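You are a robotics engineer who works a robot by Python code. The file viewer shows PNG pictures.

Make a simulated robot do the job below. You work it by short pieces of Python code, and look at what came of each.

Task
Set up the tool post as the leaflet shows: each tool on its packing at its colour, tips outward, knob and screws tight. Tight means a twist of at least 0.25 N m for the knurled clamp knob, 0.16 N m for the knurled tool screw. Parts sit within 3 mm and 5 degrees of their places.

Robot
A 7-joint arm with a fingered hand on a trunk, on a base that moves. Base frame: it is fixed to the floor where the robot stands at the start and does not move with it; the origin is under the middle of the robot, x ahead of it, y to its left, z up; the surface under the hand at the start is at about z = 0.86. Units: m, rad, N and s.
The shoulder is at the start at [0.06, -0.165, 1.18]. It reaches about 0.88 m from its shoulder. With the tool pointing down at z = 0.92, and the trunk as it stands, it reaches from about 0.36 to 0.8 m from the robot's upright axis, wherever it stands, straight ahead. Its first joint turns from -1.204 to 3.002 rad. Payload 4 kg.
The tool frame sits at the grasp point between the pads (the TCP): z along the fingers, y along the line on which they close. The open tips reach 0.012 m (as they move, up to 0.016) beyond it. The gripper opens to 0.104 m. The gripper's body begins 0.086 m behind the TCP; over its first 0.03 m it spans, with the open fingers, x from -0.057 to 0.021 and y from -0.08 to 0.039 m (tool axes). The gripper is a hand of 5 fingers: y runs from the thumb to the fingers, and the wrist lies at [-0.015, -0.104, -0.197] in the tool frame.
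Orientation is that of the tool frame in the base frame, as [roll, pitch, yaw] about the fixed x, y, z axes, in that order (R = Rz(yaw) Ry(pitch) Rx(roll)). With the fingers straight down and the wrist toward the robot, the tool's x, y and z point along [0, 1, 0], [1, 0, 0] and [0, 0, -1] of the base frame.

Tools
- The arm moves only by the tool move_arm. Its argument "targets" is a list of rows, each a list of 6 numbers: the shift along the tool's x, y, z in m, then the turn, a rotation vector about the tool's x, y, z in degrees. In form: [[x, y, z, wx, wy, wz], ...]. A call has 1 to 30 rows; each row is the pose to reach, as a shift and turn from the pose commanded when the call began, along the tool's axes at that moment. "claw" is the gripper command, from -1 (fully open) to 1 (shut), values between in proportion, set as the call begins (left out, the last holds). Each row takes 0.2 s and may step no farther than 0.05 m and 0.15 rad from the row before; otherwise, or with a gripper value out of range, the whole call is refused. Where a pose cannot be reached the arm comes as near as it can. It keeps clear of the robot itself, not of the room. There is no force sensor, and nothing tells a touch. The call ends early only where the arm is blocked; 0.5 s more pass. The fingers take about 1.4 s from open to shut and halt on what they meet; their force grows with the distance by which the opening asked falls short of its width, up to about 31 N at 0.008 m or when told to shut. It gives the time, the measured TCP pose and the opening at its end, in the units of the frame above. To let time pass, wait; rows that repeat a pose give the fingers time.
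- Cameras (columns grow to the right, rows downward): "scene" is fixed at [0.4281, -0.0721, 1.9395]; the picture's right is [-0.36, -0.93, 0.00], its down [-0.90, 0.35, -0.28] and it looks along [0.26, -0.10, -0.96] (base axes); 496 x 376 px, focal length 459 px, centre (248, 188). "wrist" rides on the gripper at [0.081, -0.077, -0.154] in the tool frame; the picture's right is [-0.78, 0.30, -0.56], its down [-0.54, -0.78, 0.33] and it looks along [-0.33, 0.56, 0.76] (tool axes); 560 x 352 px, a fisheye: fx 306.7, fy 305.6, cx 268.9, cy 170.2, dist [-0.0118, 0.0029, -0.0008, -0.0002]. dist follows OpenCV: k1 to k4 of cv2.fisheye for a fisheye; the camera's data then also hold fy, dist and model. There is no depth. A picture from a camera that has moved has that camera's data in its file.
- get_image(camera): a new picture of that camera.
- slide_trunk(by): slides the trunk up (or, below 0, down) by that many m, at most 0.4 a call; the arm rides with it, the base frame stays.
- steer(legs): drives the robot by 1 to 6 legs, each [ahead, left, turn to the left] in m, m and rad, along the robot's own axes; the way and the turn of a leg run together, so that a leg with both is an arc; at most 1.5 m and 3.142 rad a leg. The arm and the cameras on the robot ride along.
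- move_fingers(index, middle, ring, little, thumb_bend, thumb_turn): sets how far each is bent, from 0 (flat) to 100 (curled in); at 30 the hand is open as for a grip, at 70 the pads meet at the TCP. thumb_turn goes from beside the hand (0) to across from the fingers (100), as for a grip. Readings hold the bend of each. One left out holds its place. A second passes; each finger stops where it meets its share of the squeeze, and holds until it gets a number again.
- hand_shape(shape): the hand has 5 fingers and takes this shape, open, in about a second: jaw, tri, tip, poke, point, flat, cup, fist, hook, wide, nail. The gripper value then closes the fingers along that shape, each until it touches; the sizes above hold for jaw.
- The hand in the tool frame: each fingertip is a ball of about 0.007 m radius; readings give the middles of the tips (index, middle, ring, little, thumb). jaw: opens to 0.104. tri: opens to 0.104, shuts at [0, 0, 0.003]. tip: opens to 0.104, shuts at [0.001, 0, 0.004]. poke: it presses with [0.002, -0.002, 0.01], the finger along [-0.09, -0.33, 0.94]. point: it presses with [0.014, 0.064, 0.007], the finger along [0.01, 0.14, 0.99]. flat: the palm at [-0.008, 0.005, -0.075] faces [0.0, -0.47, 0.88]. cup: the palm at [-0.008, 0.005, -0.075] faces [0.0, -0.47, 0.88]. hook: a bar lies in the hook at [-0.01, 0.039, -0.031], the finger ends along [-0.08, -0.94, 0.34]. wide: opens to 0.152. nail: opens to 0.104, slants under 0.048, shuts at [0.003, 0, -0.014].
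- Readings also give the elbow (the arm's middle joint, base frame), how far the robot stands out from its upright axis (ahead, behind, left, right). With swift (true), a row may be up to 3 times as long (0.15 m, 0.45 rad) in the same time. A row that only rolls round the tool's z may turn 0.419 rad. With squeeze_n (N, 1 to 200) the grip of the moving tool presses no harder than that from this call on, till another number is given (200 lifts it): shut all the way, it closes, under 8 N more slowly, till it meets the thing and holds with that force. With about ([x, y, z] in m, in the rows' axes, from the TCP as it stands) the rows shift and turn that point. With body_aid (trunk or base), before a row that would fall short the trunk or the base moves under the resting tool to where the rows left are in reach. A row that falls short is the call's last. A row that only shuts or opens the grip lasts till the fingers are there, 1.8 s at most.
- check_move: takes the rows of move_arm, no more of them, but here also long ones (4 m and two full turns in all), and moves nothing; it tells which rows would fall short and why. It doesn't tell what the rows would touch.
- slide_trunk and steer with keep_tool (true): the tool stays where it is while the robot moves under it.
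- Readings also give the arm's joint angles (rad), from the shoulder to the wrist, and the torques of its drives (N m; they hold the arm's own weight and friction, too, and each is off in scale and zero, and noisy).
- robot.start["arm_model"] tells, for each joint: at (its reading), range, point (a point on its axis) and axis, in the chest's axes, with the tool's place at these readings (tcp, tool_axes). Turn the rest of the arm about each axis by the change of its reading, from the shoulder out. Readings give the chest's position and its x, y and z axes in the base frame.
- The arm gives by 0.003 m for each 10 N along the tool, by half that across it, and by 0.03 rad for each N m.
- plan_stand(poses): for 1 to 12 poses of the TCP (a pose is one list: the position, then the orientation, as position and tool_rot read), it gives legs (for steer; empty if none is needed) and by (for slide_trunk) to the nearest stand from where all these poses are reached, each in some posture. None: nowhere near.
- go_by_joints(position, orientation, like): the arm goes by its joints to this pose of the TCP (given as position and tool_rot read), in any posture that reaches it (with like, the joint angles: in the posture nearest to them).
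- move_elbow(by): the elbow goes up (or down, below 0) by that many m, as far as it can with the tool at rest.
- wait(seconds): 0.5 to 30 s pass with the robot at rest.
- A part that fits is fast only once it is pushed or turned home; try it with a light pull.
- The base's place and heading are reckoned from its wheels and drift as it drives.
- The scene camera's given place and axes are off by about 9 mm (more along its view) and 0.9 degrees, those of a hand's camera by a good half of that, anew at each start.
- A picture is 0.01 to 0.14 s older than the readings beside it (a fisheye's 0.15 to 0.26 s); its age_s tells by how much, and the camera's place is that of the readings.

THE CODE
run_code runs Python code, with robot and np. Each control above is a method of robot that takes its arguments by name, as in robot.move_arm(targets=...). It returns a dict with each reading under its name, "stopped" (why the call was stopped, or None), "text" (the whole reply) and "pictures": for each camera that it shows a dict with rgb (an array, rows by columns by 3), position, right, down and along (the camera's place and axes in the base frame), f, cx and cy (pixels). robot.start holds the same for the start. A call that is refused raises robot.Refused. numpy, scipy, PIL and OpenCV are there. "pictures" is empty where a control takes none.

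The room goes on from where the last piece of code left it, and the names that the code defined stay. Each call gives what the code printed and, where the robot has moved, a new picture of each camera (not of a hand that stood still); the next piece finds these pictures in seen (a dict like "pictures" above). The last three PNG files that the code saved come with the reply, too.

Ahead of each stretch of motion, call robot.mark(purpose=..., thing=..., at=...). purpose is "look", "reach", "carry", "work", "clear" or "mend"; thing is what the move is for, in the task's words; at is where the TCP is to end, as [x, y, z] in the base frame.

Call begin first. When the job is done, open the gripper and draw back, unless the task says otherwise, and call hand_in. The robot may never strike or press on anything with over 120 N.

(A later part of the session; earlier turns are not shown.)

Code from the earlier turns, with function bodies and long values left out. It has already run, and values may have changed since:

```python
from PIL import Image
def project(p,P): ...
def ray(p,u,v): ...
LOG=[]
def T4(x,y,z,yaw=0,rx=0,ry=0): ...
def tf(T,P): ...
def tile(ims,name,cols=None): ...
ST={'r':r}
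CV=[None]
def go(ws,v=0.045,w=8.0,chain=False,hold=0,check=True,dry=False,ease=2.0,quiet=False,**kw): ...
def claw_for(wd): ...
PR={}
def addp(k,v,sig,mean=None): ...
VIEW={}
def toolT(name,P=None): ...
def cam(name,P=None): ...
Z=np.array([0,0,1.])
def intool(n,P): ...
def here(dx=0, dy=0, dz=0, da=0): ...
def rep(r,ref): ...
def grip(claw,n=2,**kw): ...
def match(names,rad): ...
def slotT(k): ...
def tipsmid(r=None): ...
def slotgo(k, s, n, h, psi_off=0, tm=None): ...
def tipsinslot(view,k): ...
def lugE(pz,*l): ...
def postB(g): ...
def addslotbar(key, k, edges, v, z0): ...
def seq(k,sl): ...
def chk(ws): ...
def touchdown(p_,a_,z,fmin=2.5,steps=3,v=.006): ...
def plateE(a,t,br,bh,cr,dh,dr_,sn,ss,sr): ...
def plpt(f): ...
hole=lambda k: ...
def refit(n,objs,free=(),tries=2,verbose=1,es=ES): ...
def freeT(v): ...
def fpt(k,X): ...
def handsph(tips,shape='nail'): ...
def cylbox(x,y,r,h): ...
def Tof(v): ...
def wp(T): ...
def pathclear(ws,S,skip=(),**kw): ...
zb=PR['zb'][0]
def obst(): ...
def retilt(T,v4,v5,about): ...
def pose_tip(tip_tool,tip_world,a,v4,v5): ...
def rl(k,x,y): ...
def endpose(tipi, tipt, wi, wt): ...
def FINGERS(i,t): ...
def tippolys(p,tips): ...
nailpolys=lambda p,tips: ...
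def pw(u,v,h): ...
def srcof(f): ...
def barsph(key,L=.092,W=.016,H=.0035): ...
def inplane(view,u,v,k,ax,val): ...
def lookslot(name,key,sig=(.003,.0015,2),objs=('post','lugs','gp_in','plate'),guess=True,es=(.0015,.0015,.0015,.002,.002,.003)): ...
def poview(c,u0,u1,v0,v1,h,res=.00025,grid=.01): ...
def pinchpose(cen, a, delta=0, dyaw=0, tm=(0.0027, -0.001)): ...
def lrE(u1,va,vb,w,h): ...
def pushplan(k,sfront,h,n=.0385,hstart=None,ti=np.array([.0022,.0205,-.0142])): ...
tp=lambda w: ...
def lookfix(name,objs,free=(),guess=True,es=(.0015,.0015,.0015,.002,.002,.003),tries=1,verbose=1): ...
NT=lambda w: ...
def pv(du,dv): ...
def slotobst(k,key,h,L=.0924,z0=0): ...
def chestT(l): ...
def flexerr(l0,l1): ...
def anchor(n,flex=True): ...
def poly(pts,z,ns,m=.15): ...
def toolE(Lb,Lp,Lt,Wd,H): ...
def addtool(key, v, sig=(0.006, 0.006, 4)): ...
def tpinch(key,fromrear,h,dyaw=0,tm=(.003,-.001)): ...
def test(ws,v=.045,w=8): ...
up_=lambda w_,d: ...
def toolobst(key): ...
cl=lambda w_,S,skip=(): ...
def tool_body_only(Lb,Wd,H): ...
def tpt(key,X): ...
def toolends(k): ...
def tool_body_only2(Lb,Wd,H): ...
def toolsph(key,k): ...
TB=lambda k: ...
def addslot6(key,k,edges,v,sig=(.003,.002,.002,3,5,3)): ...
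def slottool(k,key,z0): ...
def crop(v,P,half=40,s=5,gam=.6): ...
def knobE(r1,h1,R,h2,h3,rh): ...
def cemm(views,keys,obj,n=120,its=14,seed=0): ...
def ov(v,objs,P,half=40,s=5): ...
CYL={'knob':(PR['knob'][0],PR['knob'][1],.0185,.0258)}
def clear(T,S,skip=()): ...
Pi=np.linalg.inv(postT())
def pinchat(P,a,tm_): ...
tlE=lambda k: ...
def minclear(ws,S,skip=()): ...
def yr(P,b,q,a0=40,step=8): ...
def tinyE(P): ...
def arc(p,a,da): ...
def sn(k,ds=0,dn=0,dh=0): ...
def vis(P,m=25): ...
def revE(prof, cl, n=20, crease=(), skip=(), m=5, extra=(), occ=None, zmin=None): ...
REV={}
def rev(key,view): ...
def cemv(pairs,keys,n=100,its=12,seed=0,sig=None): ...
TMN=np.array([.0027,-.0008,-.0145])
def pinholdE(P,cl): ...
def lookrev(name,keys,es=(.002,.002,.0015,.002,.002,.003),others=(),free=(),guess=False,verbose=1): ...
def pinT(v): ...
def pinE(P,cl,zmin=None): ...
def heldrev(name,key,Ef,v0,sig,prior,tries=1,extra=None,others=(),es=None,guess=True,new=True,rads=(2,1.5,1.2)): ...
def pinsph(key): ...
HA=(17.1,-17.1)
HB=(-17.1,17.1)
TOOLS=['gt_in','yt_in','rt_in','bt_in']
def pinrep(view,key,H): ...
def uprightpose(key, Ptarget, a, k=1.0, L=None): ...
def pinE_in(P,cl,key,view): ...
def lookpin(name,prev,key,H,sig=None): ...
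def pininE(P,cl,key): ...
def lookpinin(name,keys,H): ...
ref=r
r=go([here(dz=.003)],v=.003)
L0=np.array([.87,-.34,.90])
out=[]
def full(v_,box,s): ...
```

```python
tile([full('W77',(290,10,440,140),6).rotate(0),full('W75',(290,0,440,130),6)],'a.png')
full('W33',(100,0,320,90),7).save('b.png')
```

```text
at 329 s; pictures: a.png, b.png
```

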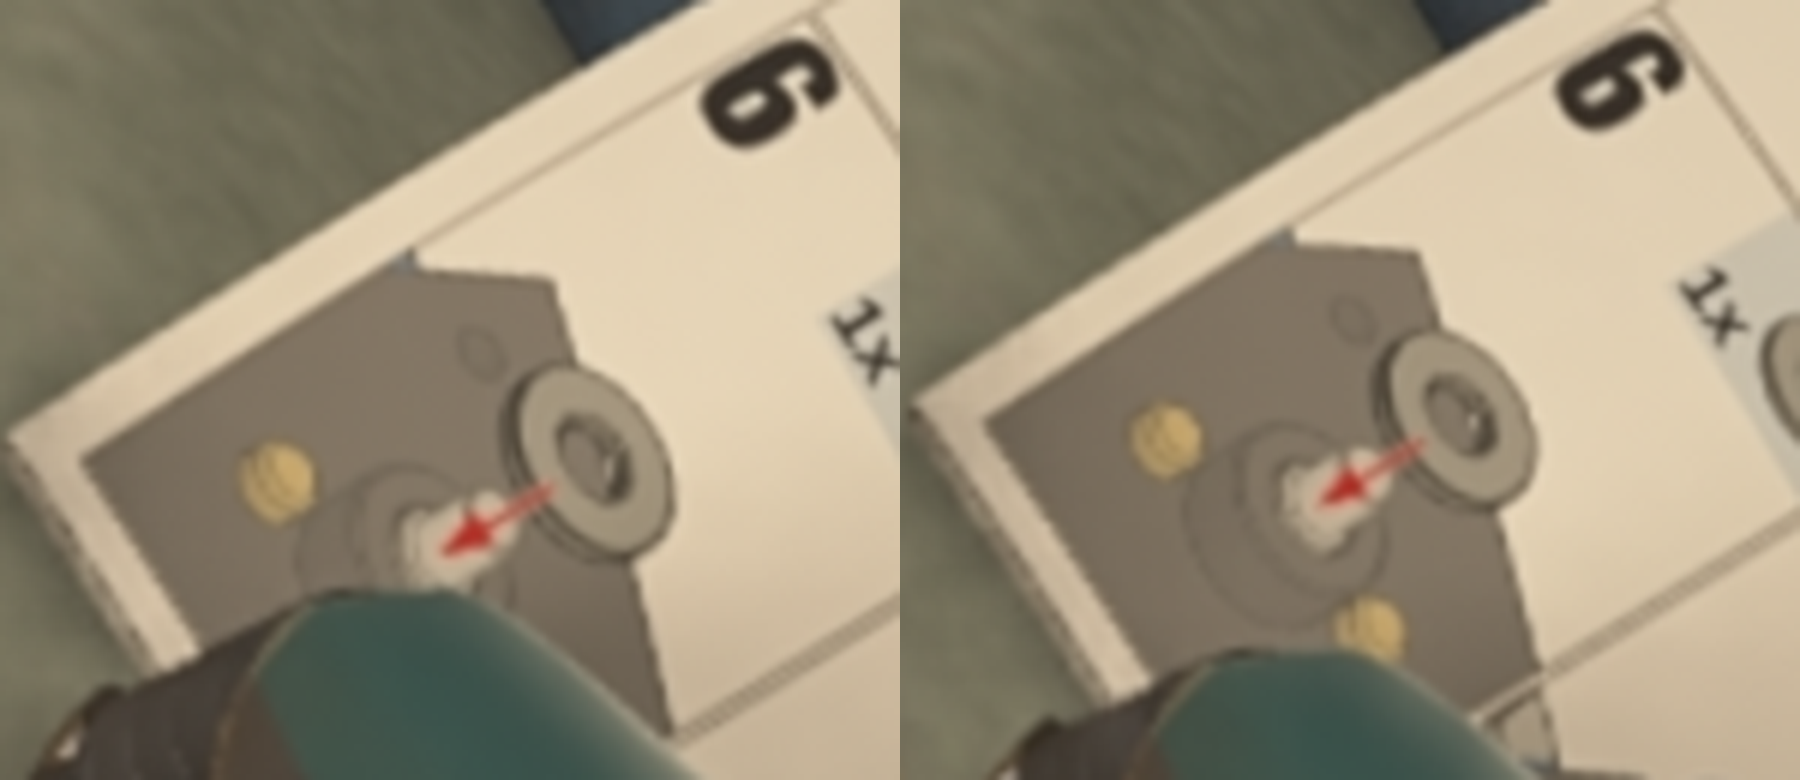

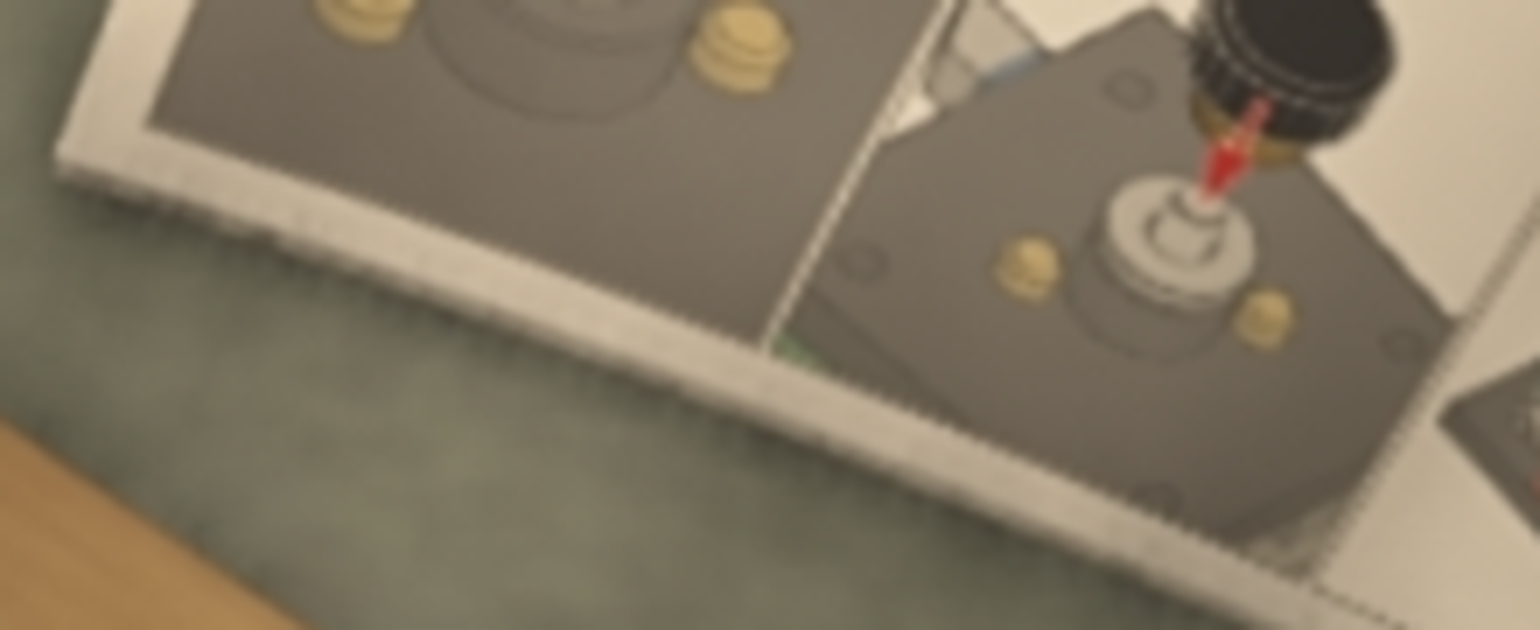

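```python
v0=CV[0].copy()
r=go([(v0[:3]-Z*.003,35)],v=.003,hold=1,claw=claw_for(.016),squeeze_n=200)
ref=r;zn=CV[0][2]
r=grip(1,2,squeeze_n=200)
r=go([here(dz=-.014,dx=.0007)],v=.005);rep(r,ref)
lookfix('W134',['post']+TOOLS,verbose=1)
print(tf(Pi@toolT('W134'),np.array(ST['r']['fingertips'])[[0,4]])*1000)
tile([crop('W131',pw(*HA,58),50,8,.8),crop('W134',pw(*HA,58),50,8,.8)],'a.png')
```

```text
t 330.6 pose [0.6211, -0.2033, 0.9239, 34.9622, -0.2631, -0.0573] w 0.0157 stopped None | err mm [ 2.4 -0.3  1. ] [-0.04 -0.26 -0.06]
   q [1.47, 1.335, -1.672, 1.986, 1.429, -0.749, 0.051] tau [12.9, -0.07, 7.27, 2.7, 0.0, 1.0, -0.15] tips [0.0027, 0.0147, -0.0128] [0.0035, -0.0172, -0.0143] chest z 1.1924
t 332.1 pose [0.6209, -0.2035, 0.9243, 34.9622, -0.2631, -0.0573] w 0.0035 stopped None | err mm [ 2.2 -0.5  1.4] [-0.04 -0.26 -0.06]
   q [1.47, 1.335, -1.672, 1.986, 1.431, -0.749, 0.051] tau [12.7, -0.31, 7.15, 2.12, 0.05, 1.23, -0.15] tips [0.0038, 0.0076, -0.013] [0.0023, -0.0129, -0.0157] chest z 1.1924
t 333.6 pose [0.6203, -0.2051, 0.9181, 34.8481, -0.6069, -0.1146] w 0.0048 stopped None | err mm [ 2.  -2.7  9.2] [-0.15 -0.61 -0.11]
   q [1.45, 1.333, -1.674, 1.976, 1.422, -0.726, 0.045] tau [1.85, -2.06, 0.7, 4.82, 0.32, -0.87, -0.16] tips [0.004, 0.0089, -0.0136] [0.0017, -0.0123, -0.0157] chest z 1.1923
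z 0.9181 cmd 0.9089 F [ 2.7 -3.9 17.7] tips [0.004, 0.0089, -0.0136] [0.0017, -0.0123, -0.0157] w 0.0048
e_W134 [ 0.0001  0.0002 -0.0024  0.0019 -0.0006  0.0004] +- [0.0001 0.0001 0.0001 0.0013 0.0015 0.001 ]
{'W134': (200, 0.32)} cost 112.4 3.5
[[ 24.0618  -9.4068  58.7848]
 [ 15.5813 -28.9926  60.6968]]
at 334 s; pictures: scene, wrist, a.png
```

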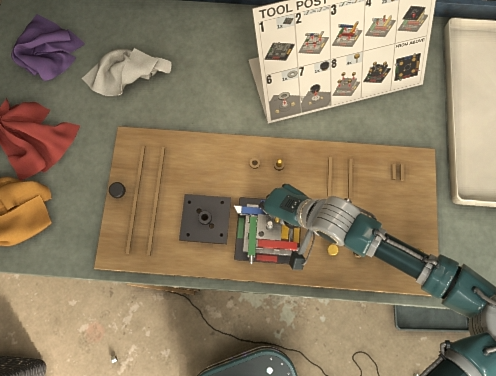

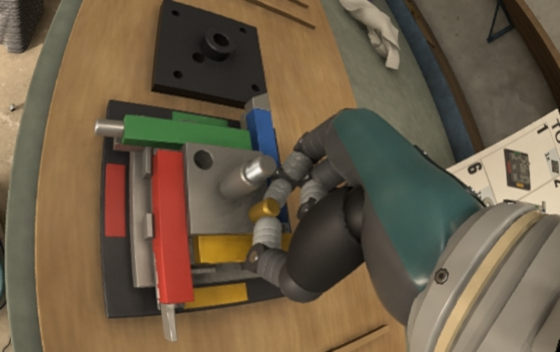

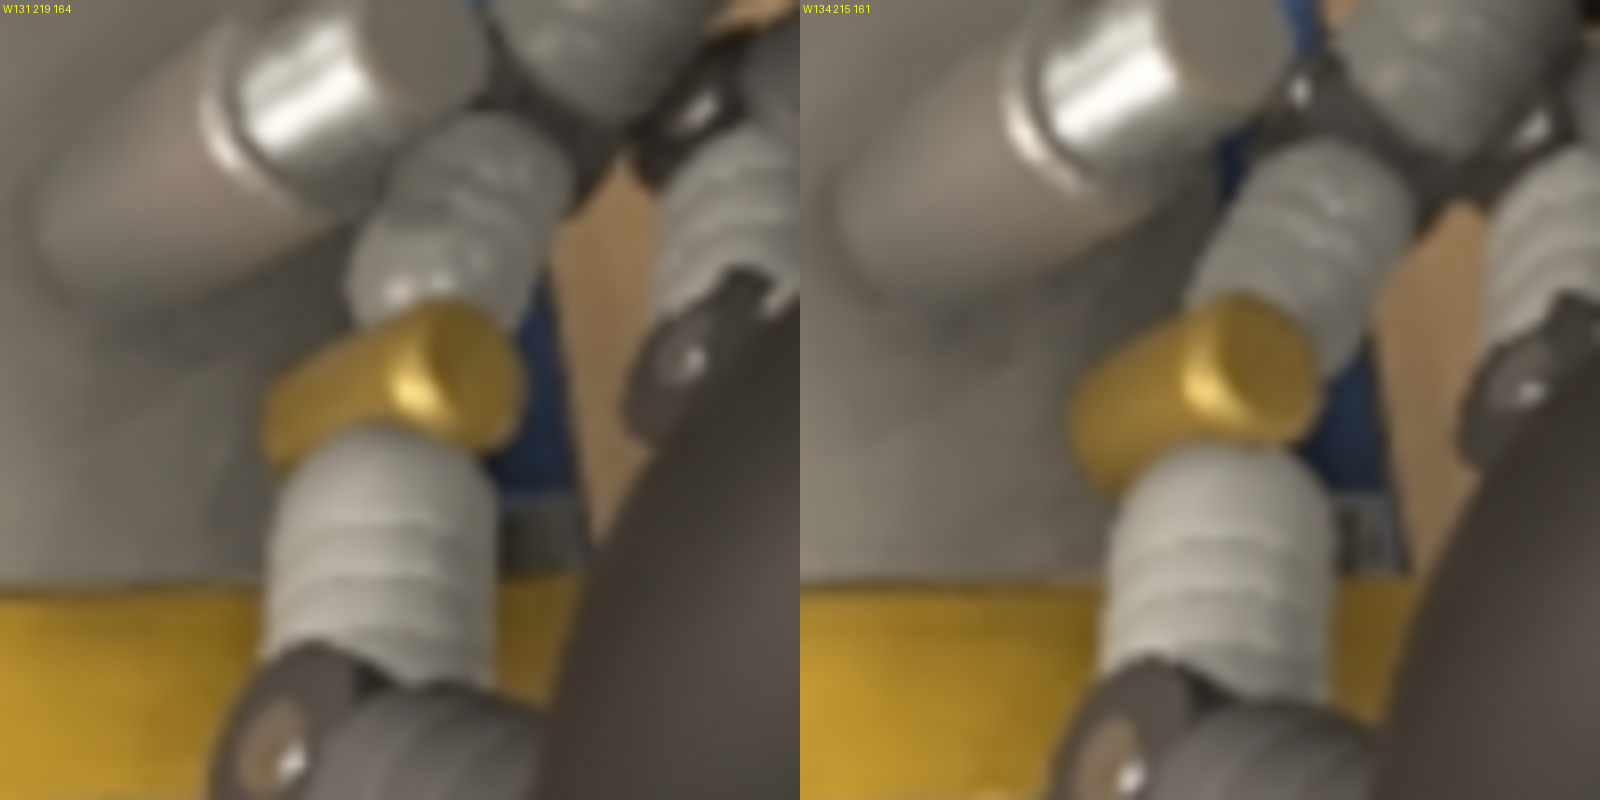

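```python
addp('SG',[.007,.071,.0052,.082,.001],[.0005,.003,.0005,.003,.0003])
def studE(P,cl):
    r1,h1,r2,h2,c_=P['SG'];return revE([(r2-.0005,h2),(r2,h2-.0005),(r2,h1),(r1-c_,h1),(r1,h1-c_),(r1,.04995)],cl,skip=(2,),crease=(0,3))
REV['stud']=(lambda P,v:T4(*P['post'][:2],P['zb'][0],0),studE)
vs_=['W115','W116','W117','W120','W121']
prs=[(v_,rev('stud',v_)) for v_ in vs_];print(cemv(prs,['SG'],n=50,its=9))
tile([ov(v_,[o_],pw(0,0,66),40,4) for v_,o_ in prs],'a.png',5)
for a in range(-30,70,10):
    g=pinchat(pw(*HB,62),a,TMN);print(a,[[(round(x[0]*1000,1),x[2]) for x in [min((np.hypot(max(0,np.hypot(*(P_[:2]-PR['post'][:2]))-.007),max(0,P_[2]-zb-PR['SG'][3]))-s_[3],0,i) for i,(P_,s_) in enumerate(zip(tf(Tof(g),handsph(NT(w_))[:,:3]),handsph(NT(w_)))))]] for w_ in(.008,.02)])
```

```text
(np.float64(234.0), array([0.0077, 0.0748, 0.0059, 0.0785, 0.001 ]))
-30 [[(np.float64(0.9), 2)], [(np.float64(1.4), 1)]]
-20 [[(np.float64(4.0), 34)], [(np.float64(4.0), 34)]]
-10 [[(np.float64(4.0), 34)], [(np.float64(4.0), 34)]]
0 [[(np.float64(4.2), 34)], [(np.float64(4.2), 34)]]
10 [[(np.float64(5.0), 34)], [(np.float64(5.0), 34)]]
20 [[(np.float64(6.5), 34)], [(np.float64(6.5), 34)]]
30 [[(np.float64(7.7), 32)], [(np.float64(7.7), 32)]]
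40 [[(np.float64(7.2), 15)], [(np.float64(8.7), 32)]]
50 [[(np.float64(5.2), 16)], [(np.float64(5.8), 15)]]
60 [[(np.float64(2.4), 16)], [(np.float64(2.8), 15)]]
at 334 s; pictures: a.png
```

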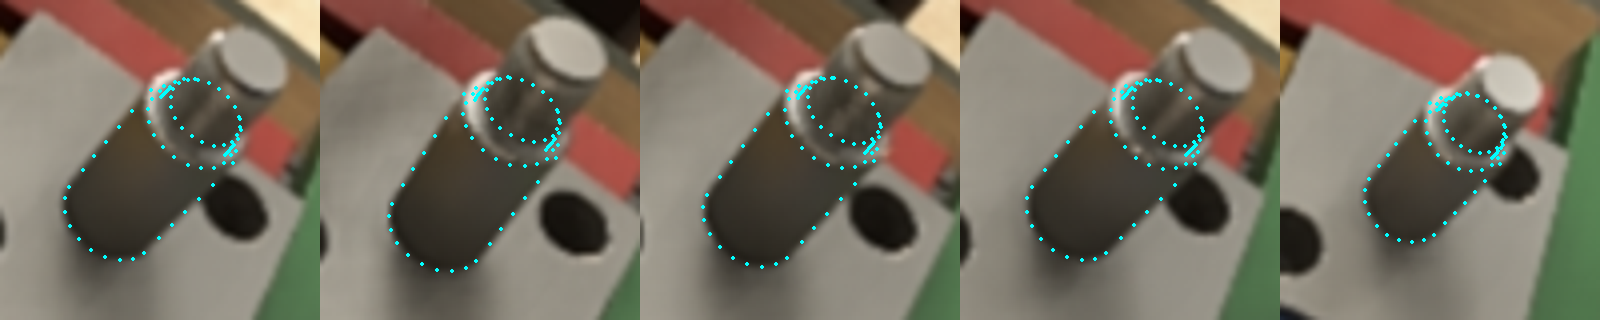

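```python
addp('SG',[.0078,.076,.006,.091,.001],[.0003,.002,.0003,.002,.0003])
vs_=['W115','W116','W117','W120','W121','W125','W127'];prs=[(v_,rev('stud',v_)) for v_ in vs_];print(cemv(prs,['SG'],n=50,its=9))
tile([ov(v_,[o_],pw(0,0,70),40,5) for v_,o_ in prs],'a.png',4)
def studclear(T,S):
    P_=tf(T,S[:,:3]);rr=np.hypot(*(P_[:,:2]-PR['post'][:2]).T);h_=P_[:,2]-zb;r1,h1,r2,h2,_=PR['SG']
    d=np.minimum(np.hypot(np.maximum(0,rr-r1),np.maximum(0,h_-h1)),np.hypot(np.maximum(0,rr-r2),np.maximum(0,h_-h2)))-S[:,3];return round(d.min()*1000,1),int(d.argmin())
for a in list(range(-30,70,10))+list(range(150,210,10)):
    g=pinchat(pw(*HB,62),a,TMN);print(a,[studclear(Tof(g),handsph(NT(w_))) for w_ in(.008,.02)],studclear(Tof(up_(g,.005)),handsph(NT(.008))))
```

```text
(np.float64(328.6), array([0.0077, 0.0775, 0.0056, 0.091 , 0.0016]))
-30 [(np.float64(-7.7), 36), (np.float64(-7.7), 36)] (np.float64(-2.9), 34)
-20 [(np.float64(-7.7), 36), (np.float64(-7.7), 36)] (np.float64(-3.3), 34)
-10 [(np.float64(-6.2), 34), (np.float64(-6.2), 34)] (np.float64(-3.1), 34)
0 [(np.float64(-4.2), 33), (np.float64(-4.2), 33)] (np.float64(-2.0), 34)
10 [(np.float64(-3.1), 49), (np.float64(-3.1), 49)] (np.float64(-0.3), 33)
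20 [(np.float64(-1.9), 48), (np.float64(-1.9), 48)] (np.float64(1.1), 32)
30 [(np.float64(-1.2), 30), (np.float64(-1.2), 30)] (np.float64(2.1), 31)
40 [(np.float64(-1.1), 30), (np.float64(-1.1), 30)] (np.float64(2.8), 30)
50 [(np.float64(-0.1), 30), (np.float64(-0.1), 30)] (np.float64(3.4), 30)
60 [(np.float64(1.5), 30), (np.float64(1.5), 30)] (np.float64(1.7), 16)
150 [(np.float64(0.2), 17), (np.float64(0.7), 15)] (np.float64(0.2), 17)
160 [(np.float64(3.3), 16), (np.float64(3.7), 15)] (np.float64(3.3), 16)
170 [(np.float64(6.1), 15), (np.float64(6.7), 15)] (np.float64(6.1), 15)
180 [(np.float64(8.0), 15), (np.float64(9.5), 15)] (np.float64(8.0), 15)
190 [(np.float64(9.9), 15), (np.float64(12.2), 15)] (np.float64(9.9), 15)
200 [(np.float64(11.7), 15), (np.float64(14.7), 15)] (np.float64(11.7), 15)
at 334 s; pictures: a.png
```

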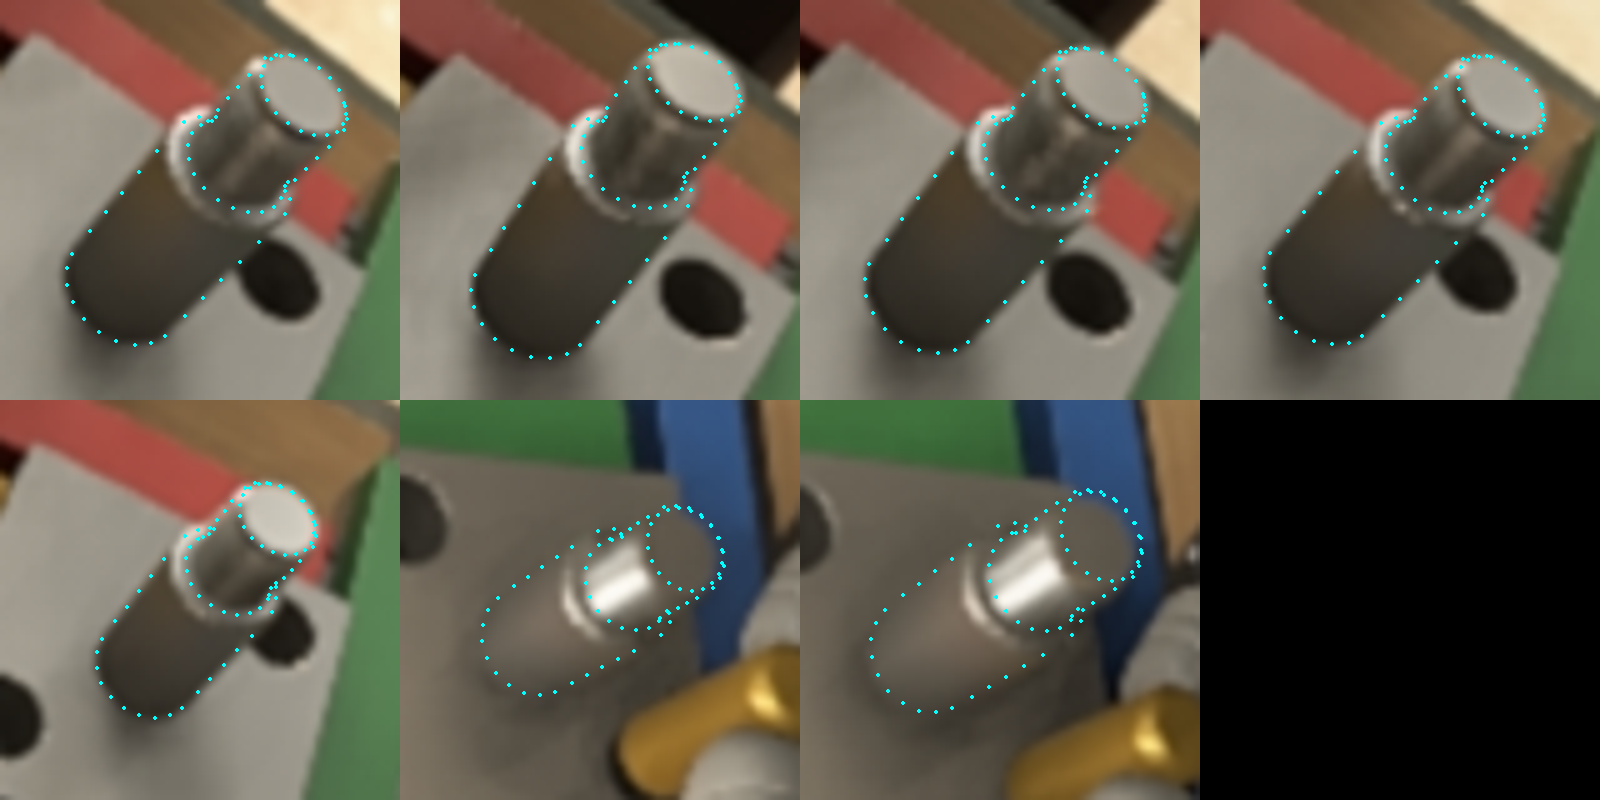

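```python
PR['SG'][:]=[.008,.0765,.006,.0905,.0015]
_postB=postB
def postB(g):
    B=_postB(g);B[2]=(-.007,.007,-.007,.007,0,.0765);return B+[(-.0055,.0055,-.0055,.0055,0,.091)]
c=cam('W122');Tt=np.linalg.inv(toolT('W122'));o=tf(Tt,c['position'])
for nm,(a,b) in(('mid DIP',(298.5,207)),('mid PIP',(312,171)),('idx DIP',(289,167)),('idx PIP',(311,132)),('idx tip',(280,188))):
    d=Tt[:3,:3]@ray(c,a,b);x_=-.010 if 'mid' in nm else .003;print(nm,((o+d*(x_-o[0])/d[0])*1000).round(1))
full('W122',(230,100,370,300),8).save('a.png');print(ST['r']['fingertips'])
```

```text
mid DIP [-10.    8.6 -21.4]
mid PIP [-10.   35.8 -25.3]
idx DIP [  3.   33.8 -17.2]
idx PIP [  3.   58.1 -31.7]
idx tip [  3.   17.6 -14.5]
[[0.004, 0.0089, -0.0136], [-0.0088, -0.003, -0.0583], [-0.0255, -0.0047, -0.0658], [-0.0366, -0.0053, -0.0703], [0.0017, -0.0123, -0.0157]]
at 334 s; pictures: a.png
```

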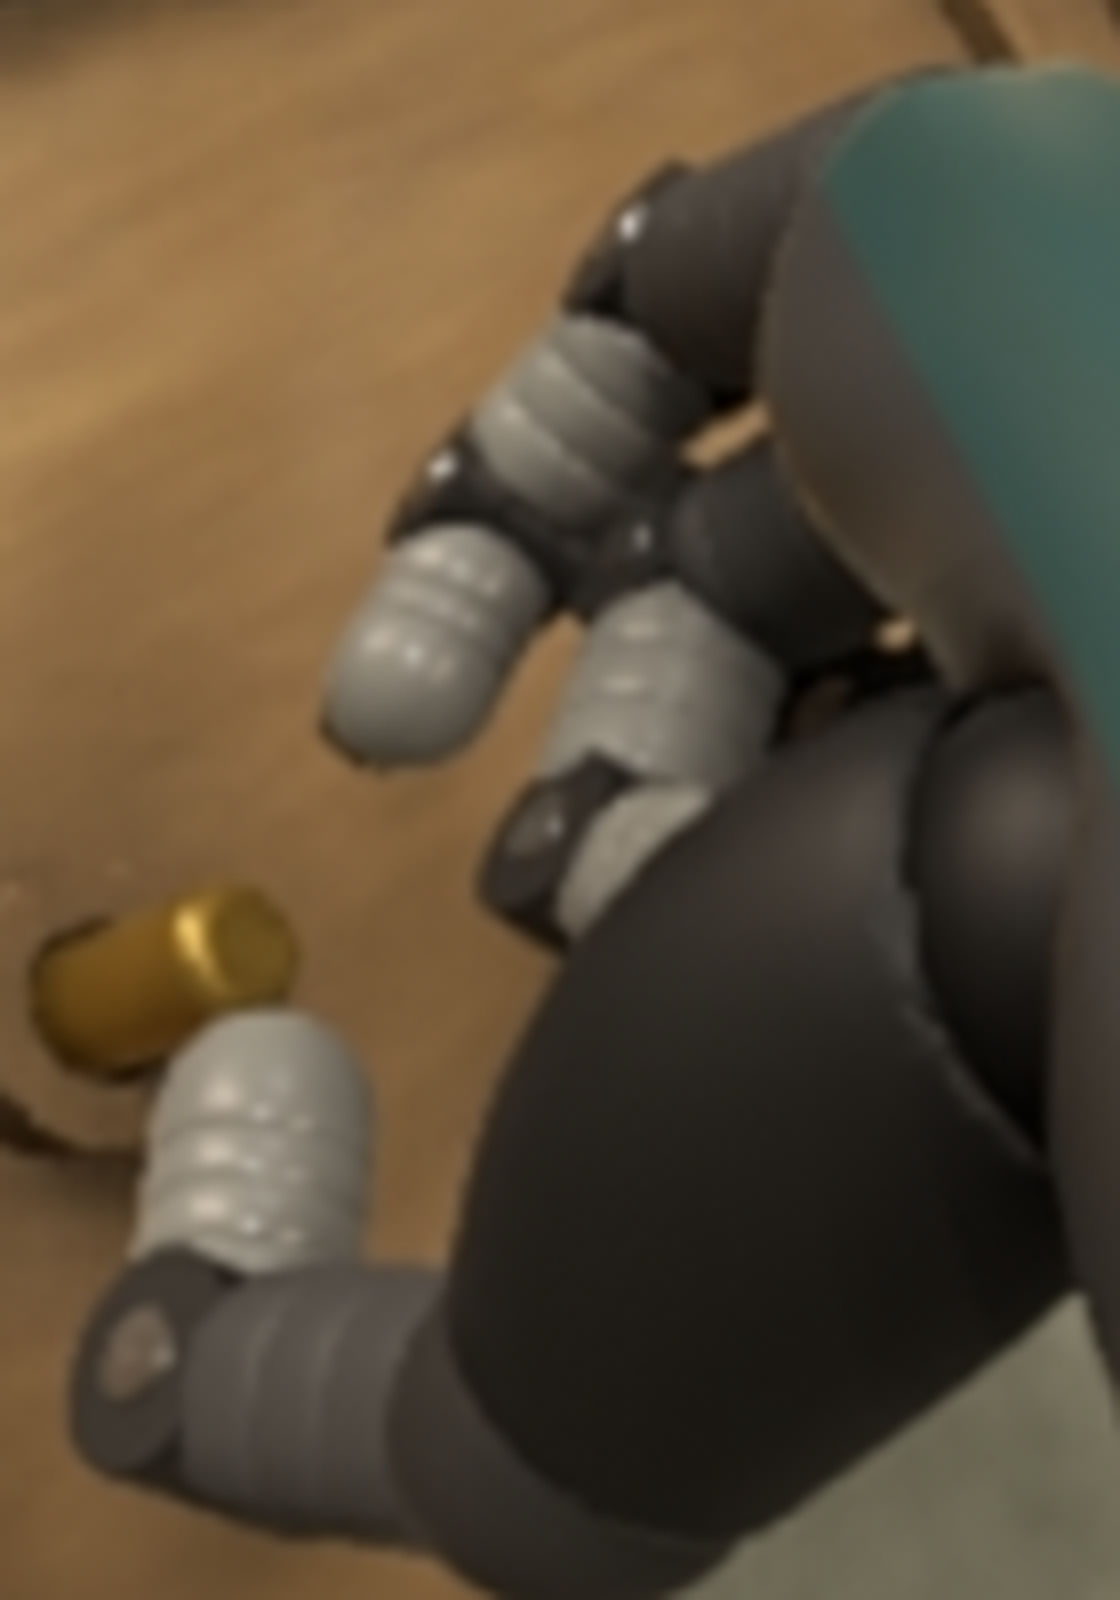

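```python
_handsph=handsph
def handsph(tips,shape='nail'):
    S=_handsph(tips,shape)
    if shape!='nail': return S
    ex=[np.r_[np.array(a)*(1-u)+np.array(b)*u,.008] for x,dz in((-.009,0),(-.026,-.007),(-.038,-.013)) for a,b in(([x,.005,-.035+dz],[x,.032,-.037+dz]),([x,.005,-.035+dz],[x,-.003,-.058+dz])) for u in(0,.33,.66,1)]
    return np.r_[S,ex]
g2=pinchat(np.r_[PR['pin2'],zb+.0285],95,TMN)
for a in(180,190,195):
    ws=[here(dz=.05),up_(g2,.03),g2,up_(g2,.06),pinchat(pw(40,-10,135),140,TMN),pinchat(pw(-17,17,130),a,TMN),pinchat(pw(-17,17,60),a,TMN)];test(ws)
    print(studclear(Tof(ws[-1]),handsph(NT(.01))))
```

```text
25 every row is in reach
fingertips at the last pose, as now bent (base frame): [[0.59, -0.156, 0.928], [0.602, -0.143, 0.972], [0.604, -0.127, 0.979], [0.604, -0.115, 0.984], [0.611, -0.154, 0.93]]
(np.float64(7.7), 15)
27 every row is in reach
fingertips at the last pose, as now bent (base frame): [[0.59, -0.158, 0.928], [0.6, -0.143, 0.972], [0.599, -0.127, 0.979], [0.597, -0.115, 0.984], [0.61, -0.153, 0.93]]
(np.float64(9.7), 15)
27 every row is in reach
fingertips at the last pose, as now bent (base frame): [[0.59, -0.159, 0.928], [0.599, -0.143, 0.972], [0.596, -0.127, 0.979], [0.593, -0.116, 0.984], [0.61, -0.152, 0.93]]
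(np.float64(10.7), 15)
at 334 s; pictures: scene, wrist
```

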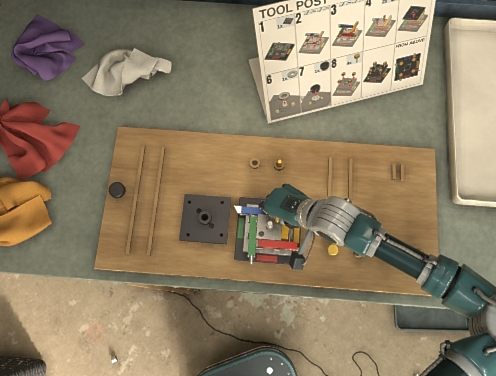

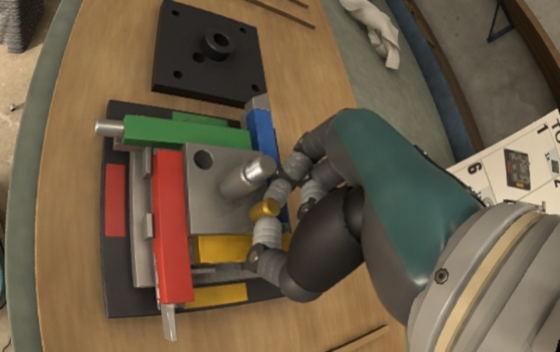

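```python
robot.mark(purpose='clear',thing='brass pin',at=[float(x) for x in CV[0][:3]+Z*.04])
r=go([here(dz=.0125)],v=.007,ease=1);rep(r,ref)
CYL['pinA']=(*pw(*HA,0)[:2],.006,.0675)
g=pinchat(np.r_[PR['pin2'],zb+.0287],90,TMN)
ws=[here(dz=.0006),here(dz=.022),(CV[0][:3]+Z*.034+pv(30,-5),42),(np.array([.72,-.25,.94]),78),up_(g,.020)]
pathclear(ws,handsph(NT(.024)),('post','pinA'))
robot.mark(purpose='reach',thing='brass pin',at=[float(x) for x in g[0]])
r=go(ws,v=[.0006,.012,.025,.035,.02],w=7,claw=claw_for(.024),squeeze_n=200)
ob=lookrev('W135',['pin2'],others=['post','bt_in','yt_in'])
print('pin top in tool',intool('W135',np.r_[PR['pin2'],zb+.034])*1000,tipsmid()*1000)
tile([ov('W135',ob,np.r_[PR['pin2'],zb+.03],60,6),ov('W135',[rev('pinA','W135')],pw(*HA,58),60,6)],'a.png')
```

```text
t 334.5 pose [0.6201, -0.2048, 0.9184, 34.9623, 0.3204, 0.0573] w 0.0044 stopped None | err mm [ 1.8 -2.4 -3. ] [-0.04  0.32  0.06]
   q [1.517, 1.325, -1.738, 1.981, 1.428, -0.738, 0.061] tau [6.22, -4.29, 2.96, 7.82, 1.16, 0.18, 0.0] tips [0.004, 0.0087, -0.0126] [0.0018, -0.0119, -0.0145] chest z 1.1911
z 0.9184 cmd 0.9214 F [ 4.6 -8.6 10.6] tips [0.004, 0.0087, -0.0126] [0.0018, -0.0119, -0.0145] w 0.0044
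{'pin2': (np.float64(11.5), 0.98, 15), 'yt': (np.float64(15.0), 0.0, 15), 'bt': (np.float64(15.7), 0.0, 0), 'bp': (np.float64(26.7), 0.0, 0)}
t 340.3 pose [0.7542, -0.2558, 0.8979, 90.264, 0.2058, 0.4584] w 0.0242 stopped None | err mm [ 0.   5.6 -5.8] [0.26 0.21 0.46]
   q [1.422, 0.698, -1.566, 0.681, 2.213, -1.48, -1.686] tau [22.59, 0.57, 5.16, 1.81, 0.56, -0.02, -0.16] tips [0.0021, 0.0194, -0.0142] [0.002, -0.0206, -0.0152] chest z 1.1852
e_W135 [ 0.0012  0.0002 -0.0017  0.0014  0.001   0.0036] +- [0.0001 0.0001 0.0002 0.0013 0.0013 0.0008]
{'W135': (248, 0.22)} cost 81.0 6.0
pin top in tool [ 3.6529 -6.6224 -7.5508] [  2.05  -0.6  -14.7 ]
at 340 s; pictures: scene, wrist, a.png
```

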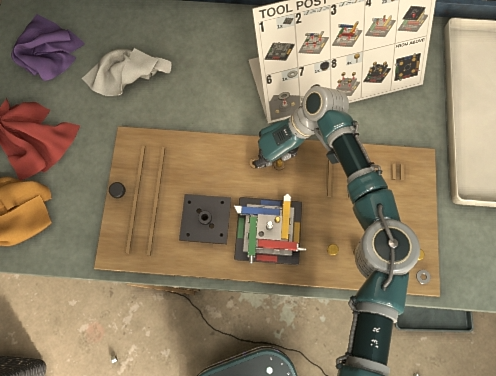

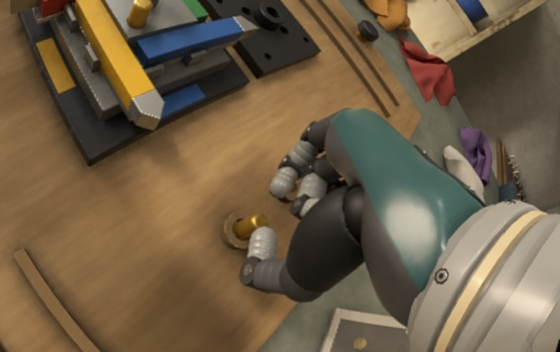

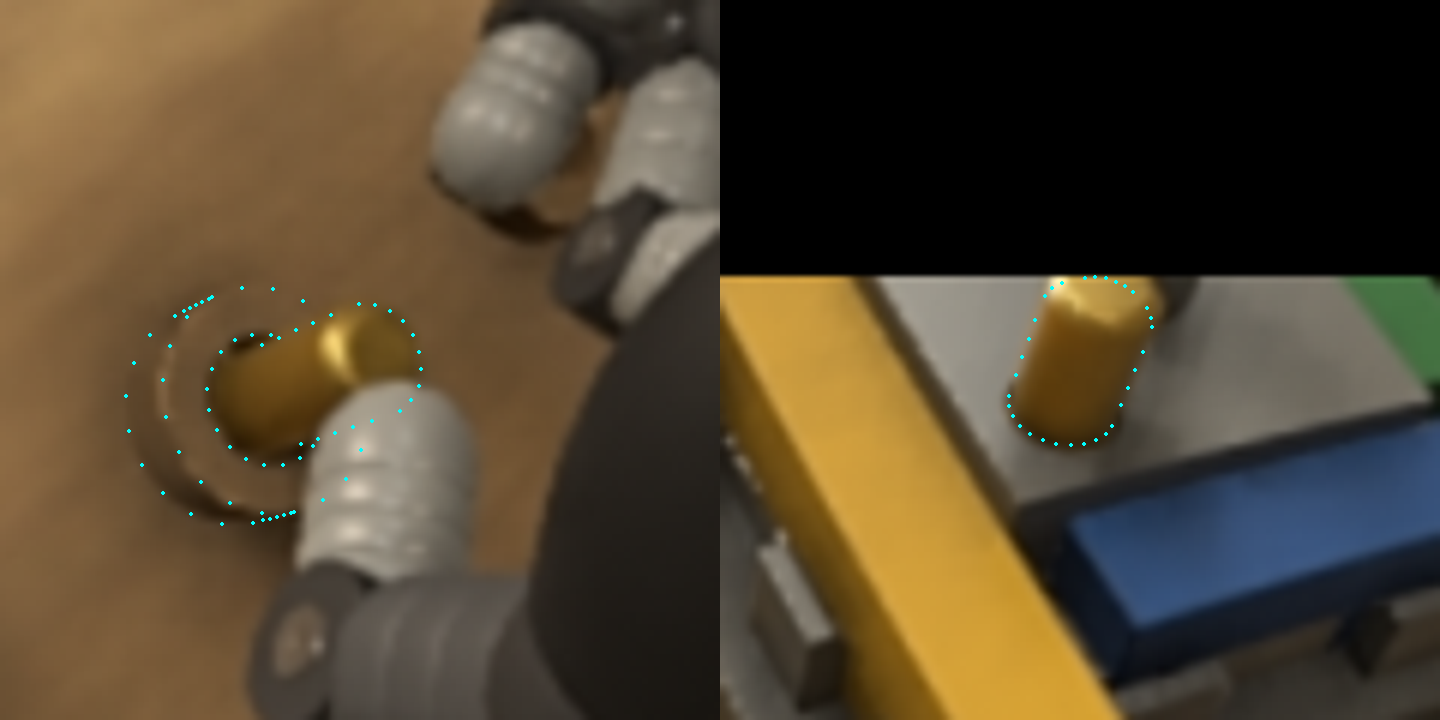

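```python
print(anchor('W135').round(4));print(flexerr(LOG[-2],LOG[-1])*1000)
r=go([up_(g,.014),g],v=[.006,.006])
ob=lookrev('W136',['pin2'],others=['post','bt_in','yt_in'],guess=True)
d=intool('W136',np.r_[PR['pin2'],zb+.034]);print('pin top in tool',d*1000,tipsmid()*1000)
tile([ov('W136',ob[:1],np.r_[PR['pin2'],zb+.03],60,6)],'a.png')
```

```text
[ 0.7535 -0.2559  0.8967 90.2321  0.0931  0.4467]
[ 1.5156  0.3405 -0.7653]
t 342.6 pose [0.7548, -0.2601, 0.8835, 89.6796, 0.2058, 0.0] w 0.0242 stopped None | err mm [ 0.6  1.3 -0.2] [-0.32  0.21  0.  ]
   q [1.396, 0.698, -1.555, 0.665, 2.206, -1.463, -1.707] tau [22.62, 0.52, 5.02, 1.89, 0.57, 0.01, -0.08] tips [0.0021, 0.0194, -0.0142] [0.002, -0.0206, -0.0152] chest z 1.1852
e_W136 [ 0.0006 -0.0008 -0.0004  0.001   0.      0.0008] +- [0.0001 0.0001 0.0002 0.0012 0.0013 0.0008]
{'W136': (223, 0.19)} cost 70.6 0.9
pin top in tool [  4.1604   0.3491 -20.3168] [  2.05  -0.6  -14.7 ]
at 343 s; pictures: scene, wrist, a.png
```

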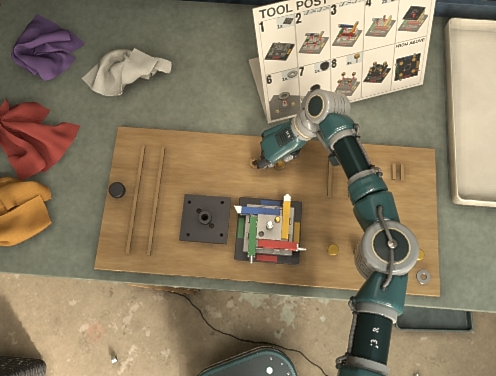

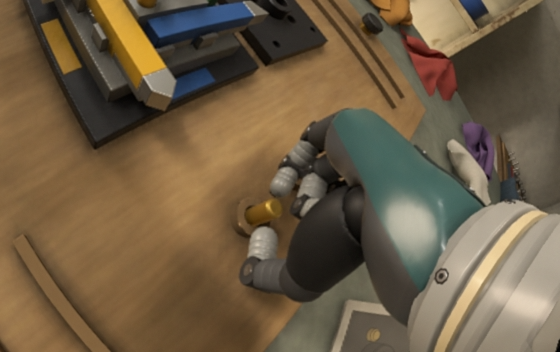

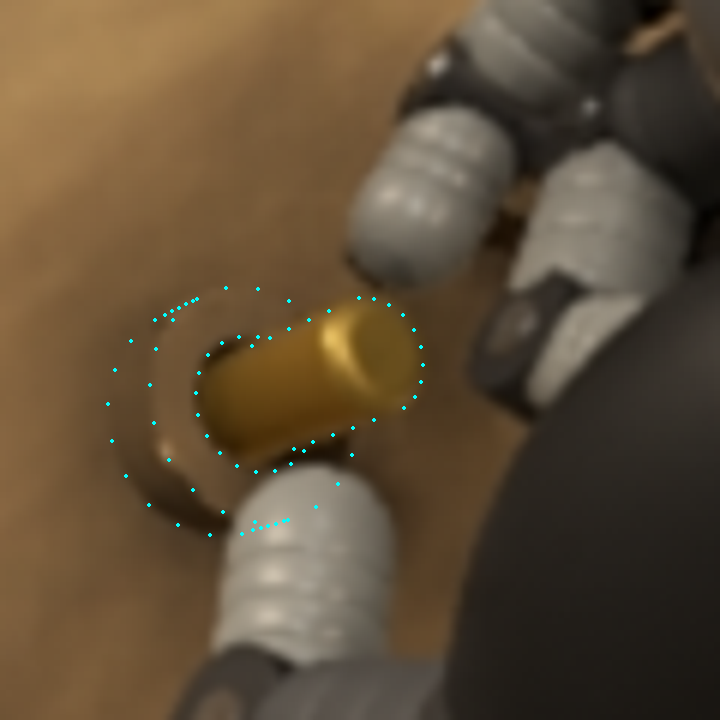

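```python
anchor('W136');ref=ST['r']
r=go([here(dx=.0013,dy=.001)],hold=3,claw=1,squeeze_n=16)
gB=pinchat(pw(*HB,50+12),190,TMN)
robot.mark(purpose='carry',thing='brass pin',at=[float(x) for x in gB[0]])
r=go([here(dz=.012),here(dz=.04)],v=[.006,.015]);rep(r,ref)
CYL.pop('pin2')
tm_=tipsmid()
o_=heldrev('W137','hp137',pinE,[tm_[0]+.001,tm_[1]+.001,-.020,1,0],(.001,.001,.001,4,4),(.001,.001,.001,6,6))
ov('W137',[o_],tf(toolT('W137'),[0,0,-.005]),50,7).save('a.png')
anchor('W137');tipT=tf(pinT(PR['hp137']),[0,0,-.034]);print(tipT)
hv=uprightpose('hp137',pw(*HB,50+13),190,.7)
ws=[pinchat(pw(110,30,75),115,tipT),pinchat(pw(35,65,80),160,tipT),pinchat(pw(-18,32,78),187,tipT),hv]
S=np.r_[handsph(ST['r']['fingertips']),pinsph('hp137')];pathclear(ws,S);test(ws)
```

```text
t 344.9 pose [0.7547, -0.2599, 0.8836, 89.5077, 0.2058, 0.0] w 0.0058 stopped None | err mm [0.3 1.8 0.5] [-0.31 -0.16  0.05]
   q [1.396, 0.698, -1.555, 0.663, 2.206, -1.463, -1.707] tau [22.91, 0.26, 4.84, 0.64, 0.41, -0.08, -0.16] tips [0.0046, 0.0086, -0.0131] [0.0033, -0.0132, -0.0146] chest z 1.1852
t 346.6 pose [0.7545, -0.2599, 0.9228, 90.1484, 0.2058, -0.0573] w 0.0053 stopped None | err mm [ 0.1  1.8 -0.3] [ 0.33 -0.16 -0.01]
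   q [1.459, 0.724, -1.559, 0.716, 2.203, -1.503, -1.655] tau [23.33, -0.15, 5.28, 1.31, 0.65, -0.13, -0.13] tips [0.0046, 0.0086, -0.0131] [0.0033, -0.0132, -0.0146] chest z 1.1888
z 0.9228 cmd 0.9231 F [ 0.1  0.1 -1.1] tips [0.0046, 0.0086, -0.0131] [0.0033, -0.0132, -0.0146] w 0.0053
(np.float64(4.2), array([ 0.0043, -0.0018, -0.02  ,  1.9634, -3.6013]))
hp137 [ 0.0038 -0.0021 -0.0201  4.0799 -2.9658] +- [0.0006 0.0008 0.001  2.057  1.4128]
e_W137 [ 0.  0.  0.  0. -0.  0.] +- [0.0015 0.0015 0.0015 0.002  0.002  0.002 ]
{'W137': (11, 0.11)} cost 1.4 2.4
[ 0.0021 -0.0045  0.0138]
{'post': (np.float64(8.2), 0.99, 112), 'rt': (np.float64(20.4), 0.99, 113), 'gt': (np.float64(20.8), 0.99, 113), 'gp': (np.float64(29.4), 0.99, 113)}
15 every row is in reach
fingertips at the last pose, as now bent (base frame): [[0.586, -0.157, 0.959], [0.597, -0.14, 1.004], [0.597, -0.122, 1.01], [0.597, -0.111, 1.014], [0.608, -0.152, 0.96]]
at 347 s; pictures: scene, wrist, a.png
```

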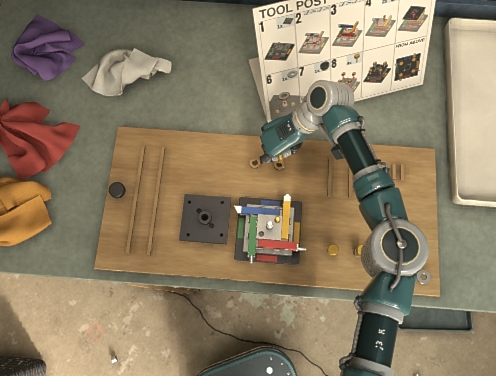

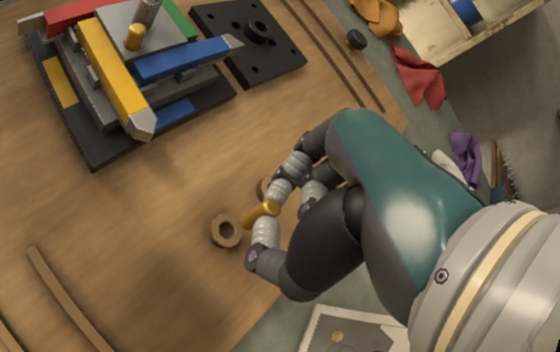

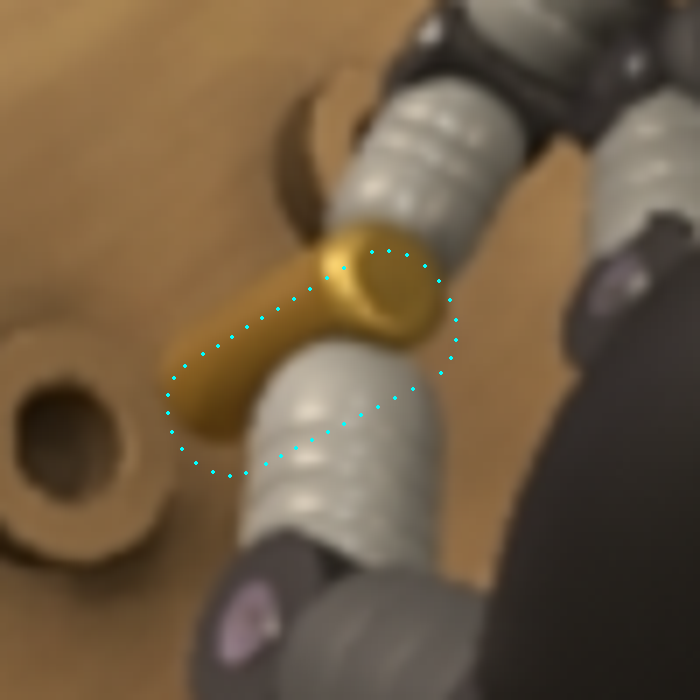

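```python
PR['hp137'][:]=[.0052,-.0005,-.020,2.,0];tipT=tf(pinT(PR['hp137']),[0,0,-.034])
hv=uprightpose('hp137',pw(*HB,50+14),190,.7)
ws=[pinchat(pw(110,30,77),115,tipT),pinchat(pw(35,65,82),160,tipT),pinchat(pw(-18,32,80),187,tipT),hv]
r=go(ws,v=[.035,.035,.025,.012],w=7.5)
BL=['post']+TOOLS
o_=heldrev('W138','hp138',pinE,PR['hp137'],(.0008,.0008,.0008,3,3),(.001,.001,.001,4,4),others=BL,es=(.002,.002,.0015,.002,.002,.003),guess=False)
pinrep('W138','hp138',HB)
tile([ov('W138',[o_,'post'],pw(*HB,62),55,7),crop('W138',pw(*HB,62),55,7,.8)],'a.png')
```

```text
t 351.3 pose [0.5967, -0.15, 0.9468, 189.9548, -1.1799, 0.2865] w 0.0048 stopped None | err mm [-0.1 -0.  -0.4] [-0.05  0.22  0.29]
   q [1.686, 0.663, -1.88, 1.484, 2.056, -1.895, -2.515] tau [11.16, -1.48, 7.88, 0.9, 0.16, -1.32, -0.07] tips [0.0036, 0.0077, -0.0131] [0.0037, -0.0128, -0.0149] chest z 1.1893
(np.float64(10.6), array([ 0.0051, -0.0006, -0.0198,  2.9159, -1.2613]))
hp138 [ 0.0062 -0.0001 -0.0198  4.8663 -3.0403] +- [0.0006 0.0008 0.001  1.8551 1.3208]
e_W138 [-0.0003  0.0004 -0.0002  0.0005  0.0011 -0.0025] +- [0.0001 0.0001 0.0002 0.0012 0.0013 0.0009]
{'W138': (280, 0.31)} cost 145.7 4.3
bottom - hole [ 0.3  3.2 13.1] top [-0.6  0.7 46.7]
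at 351 s; pictures: scene, wrist, a.png
```

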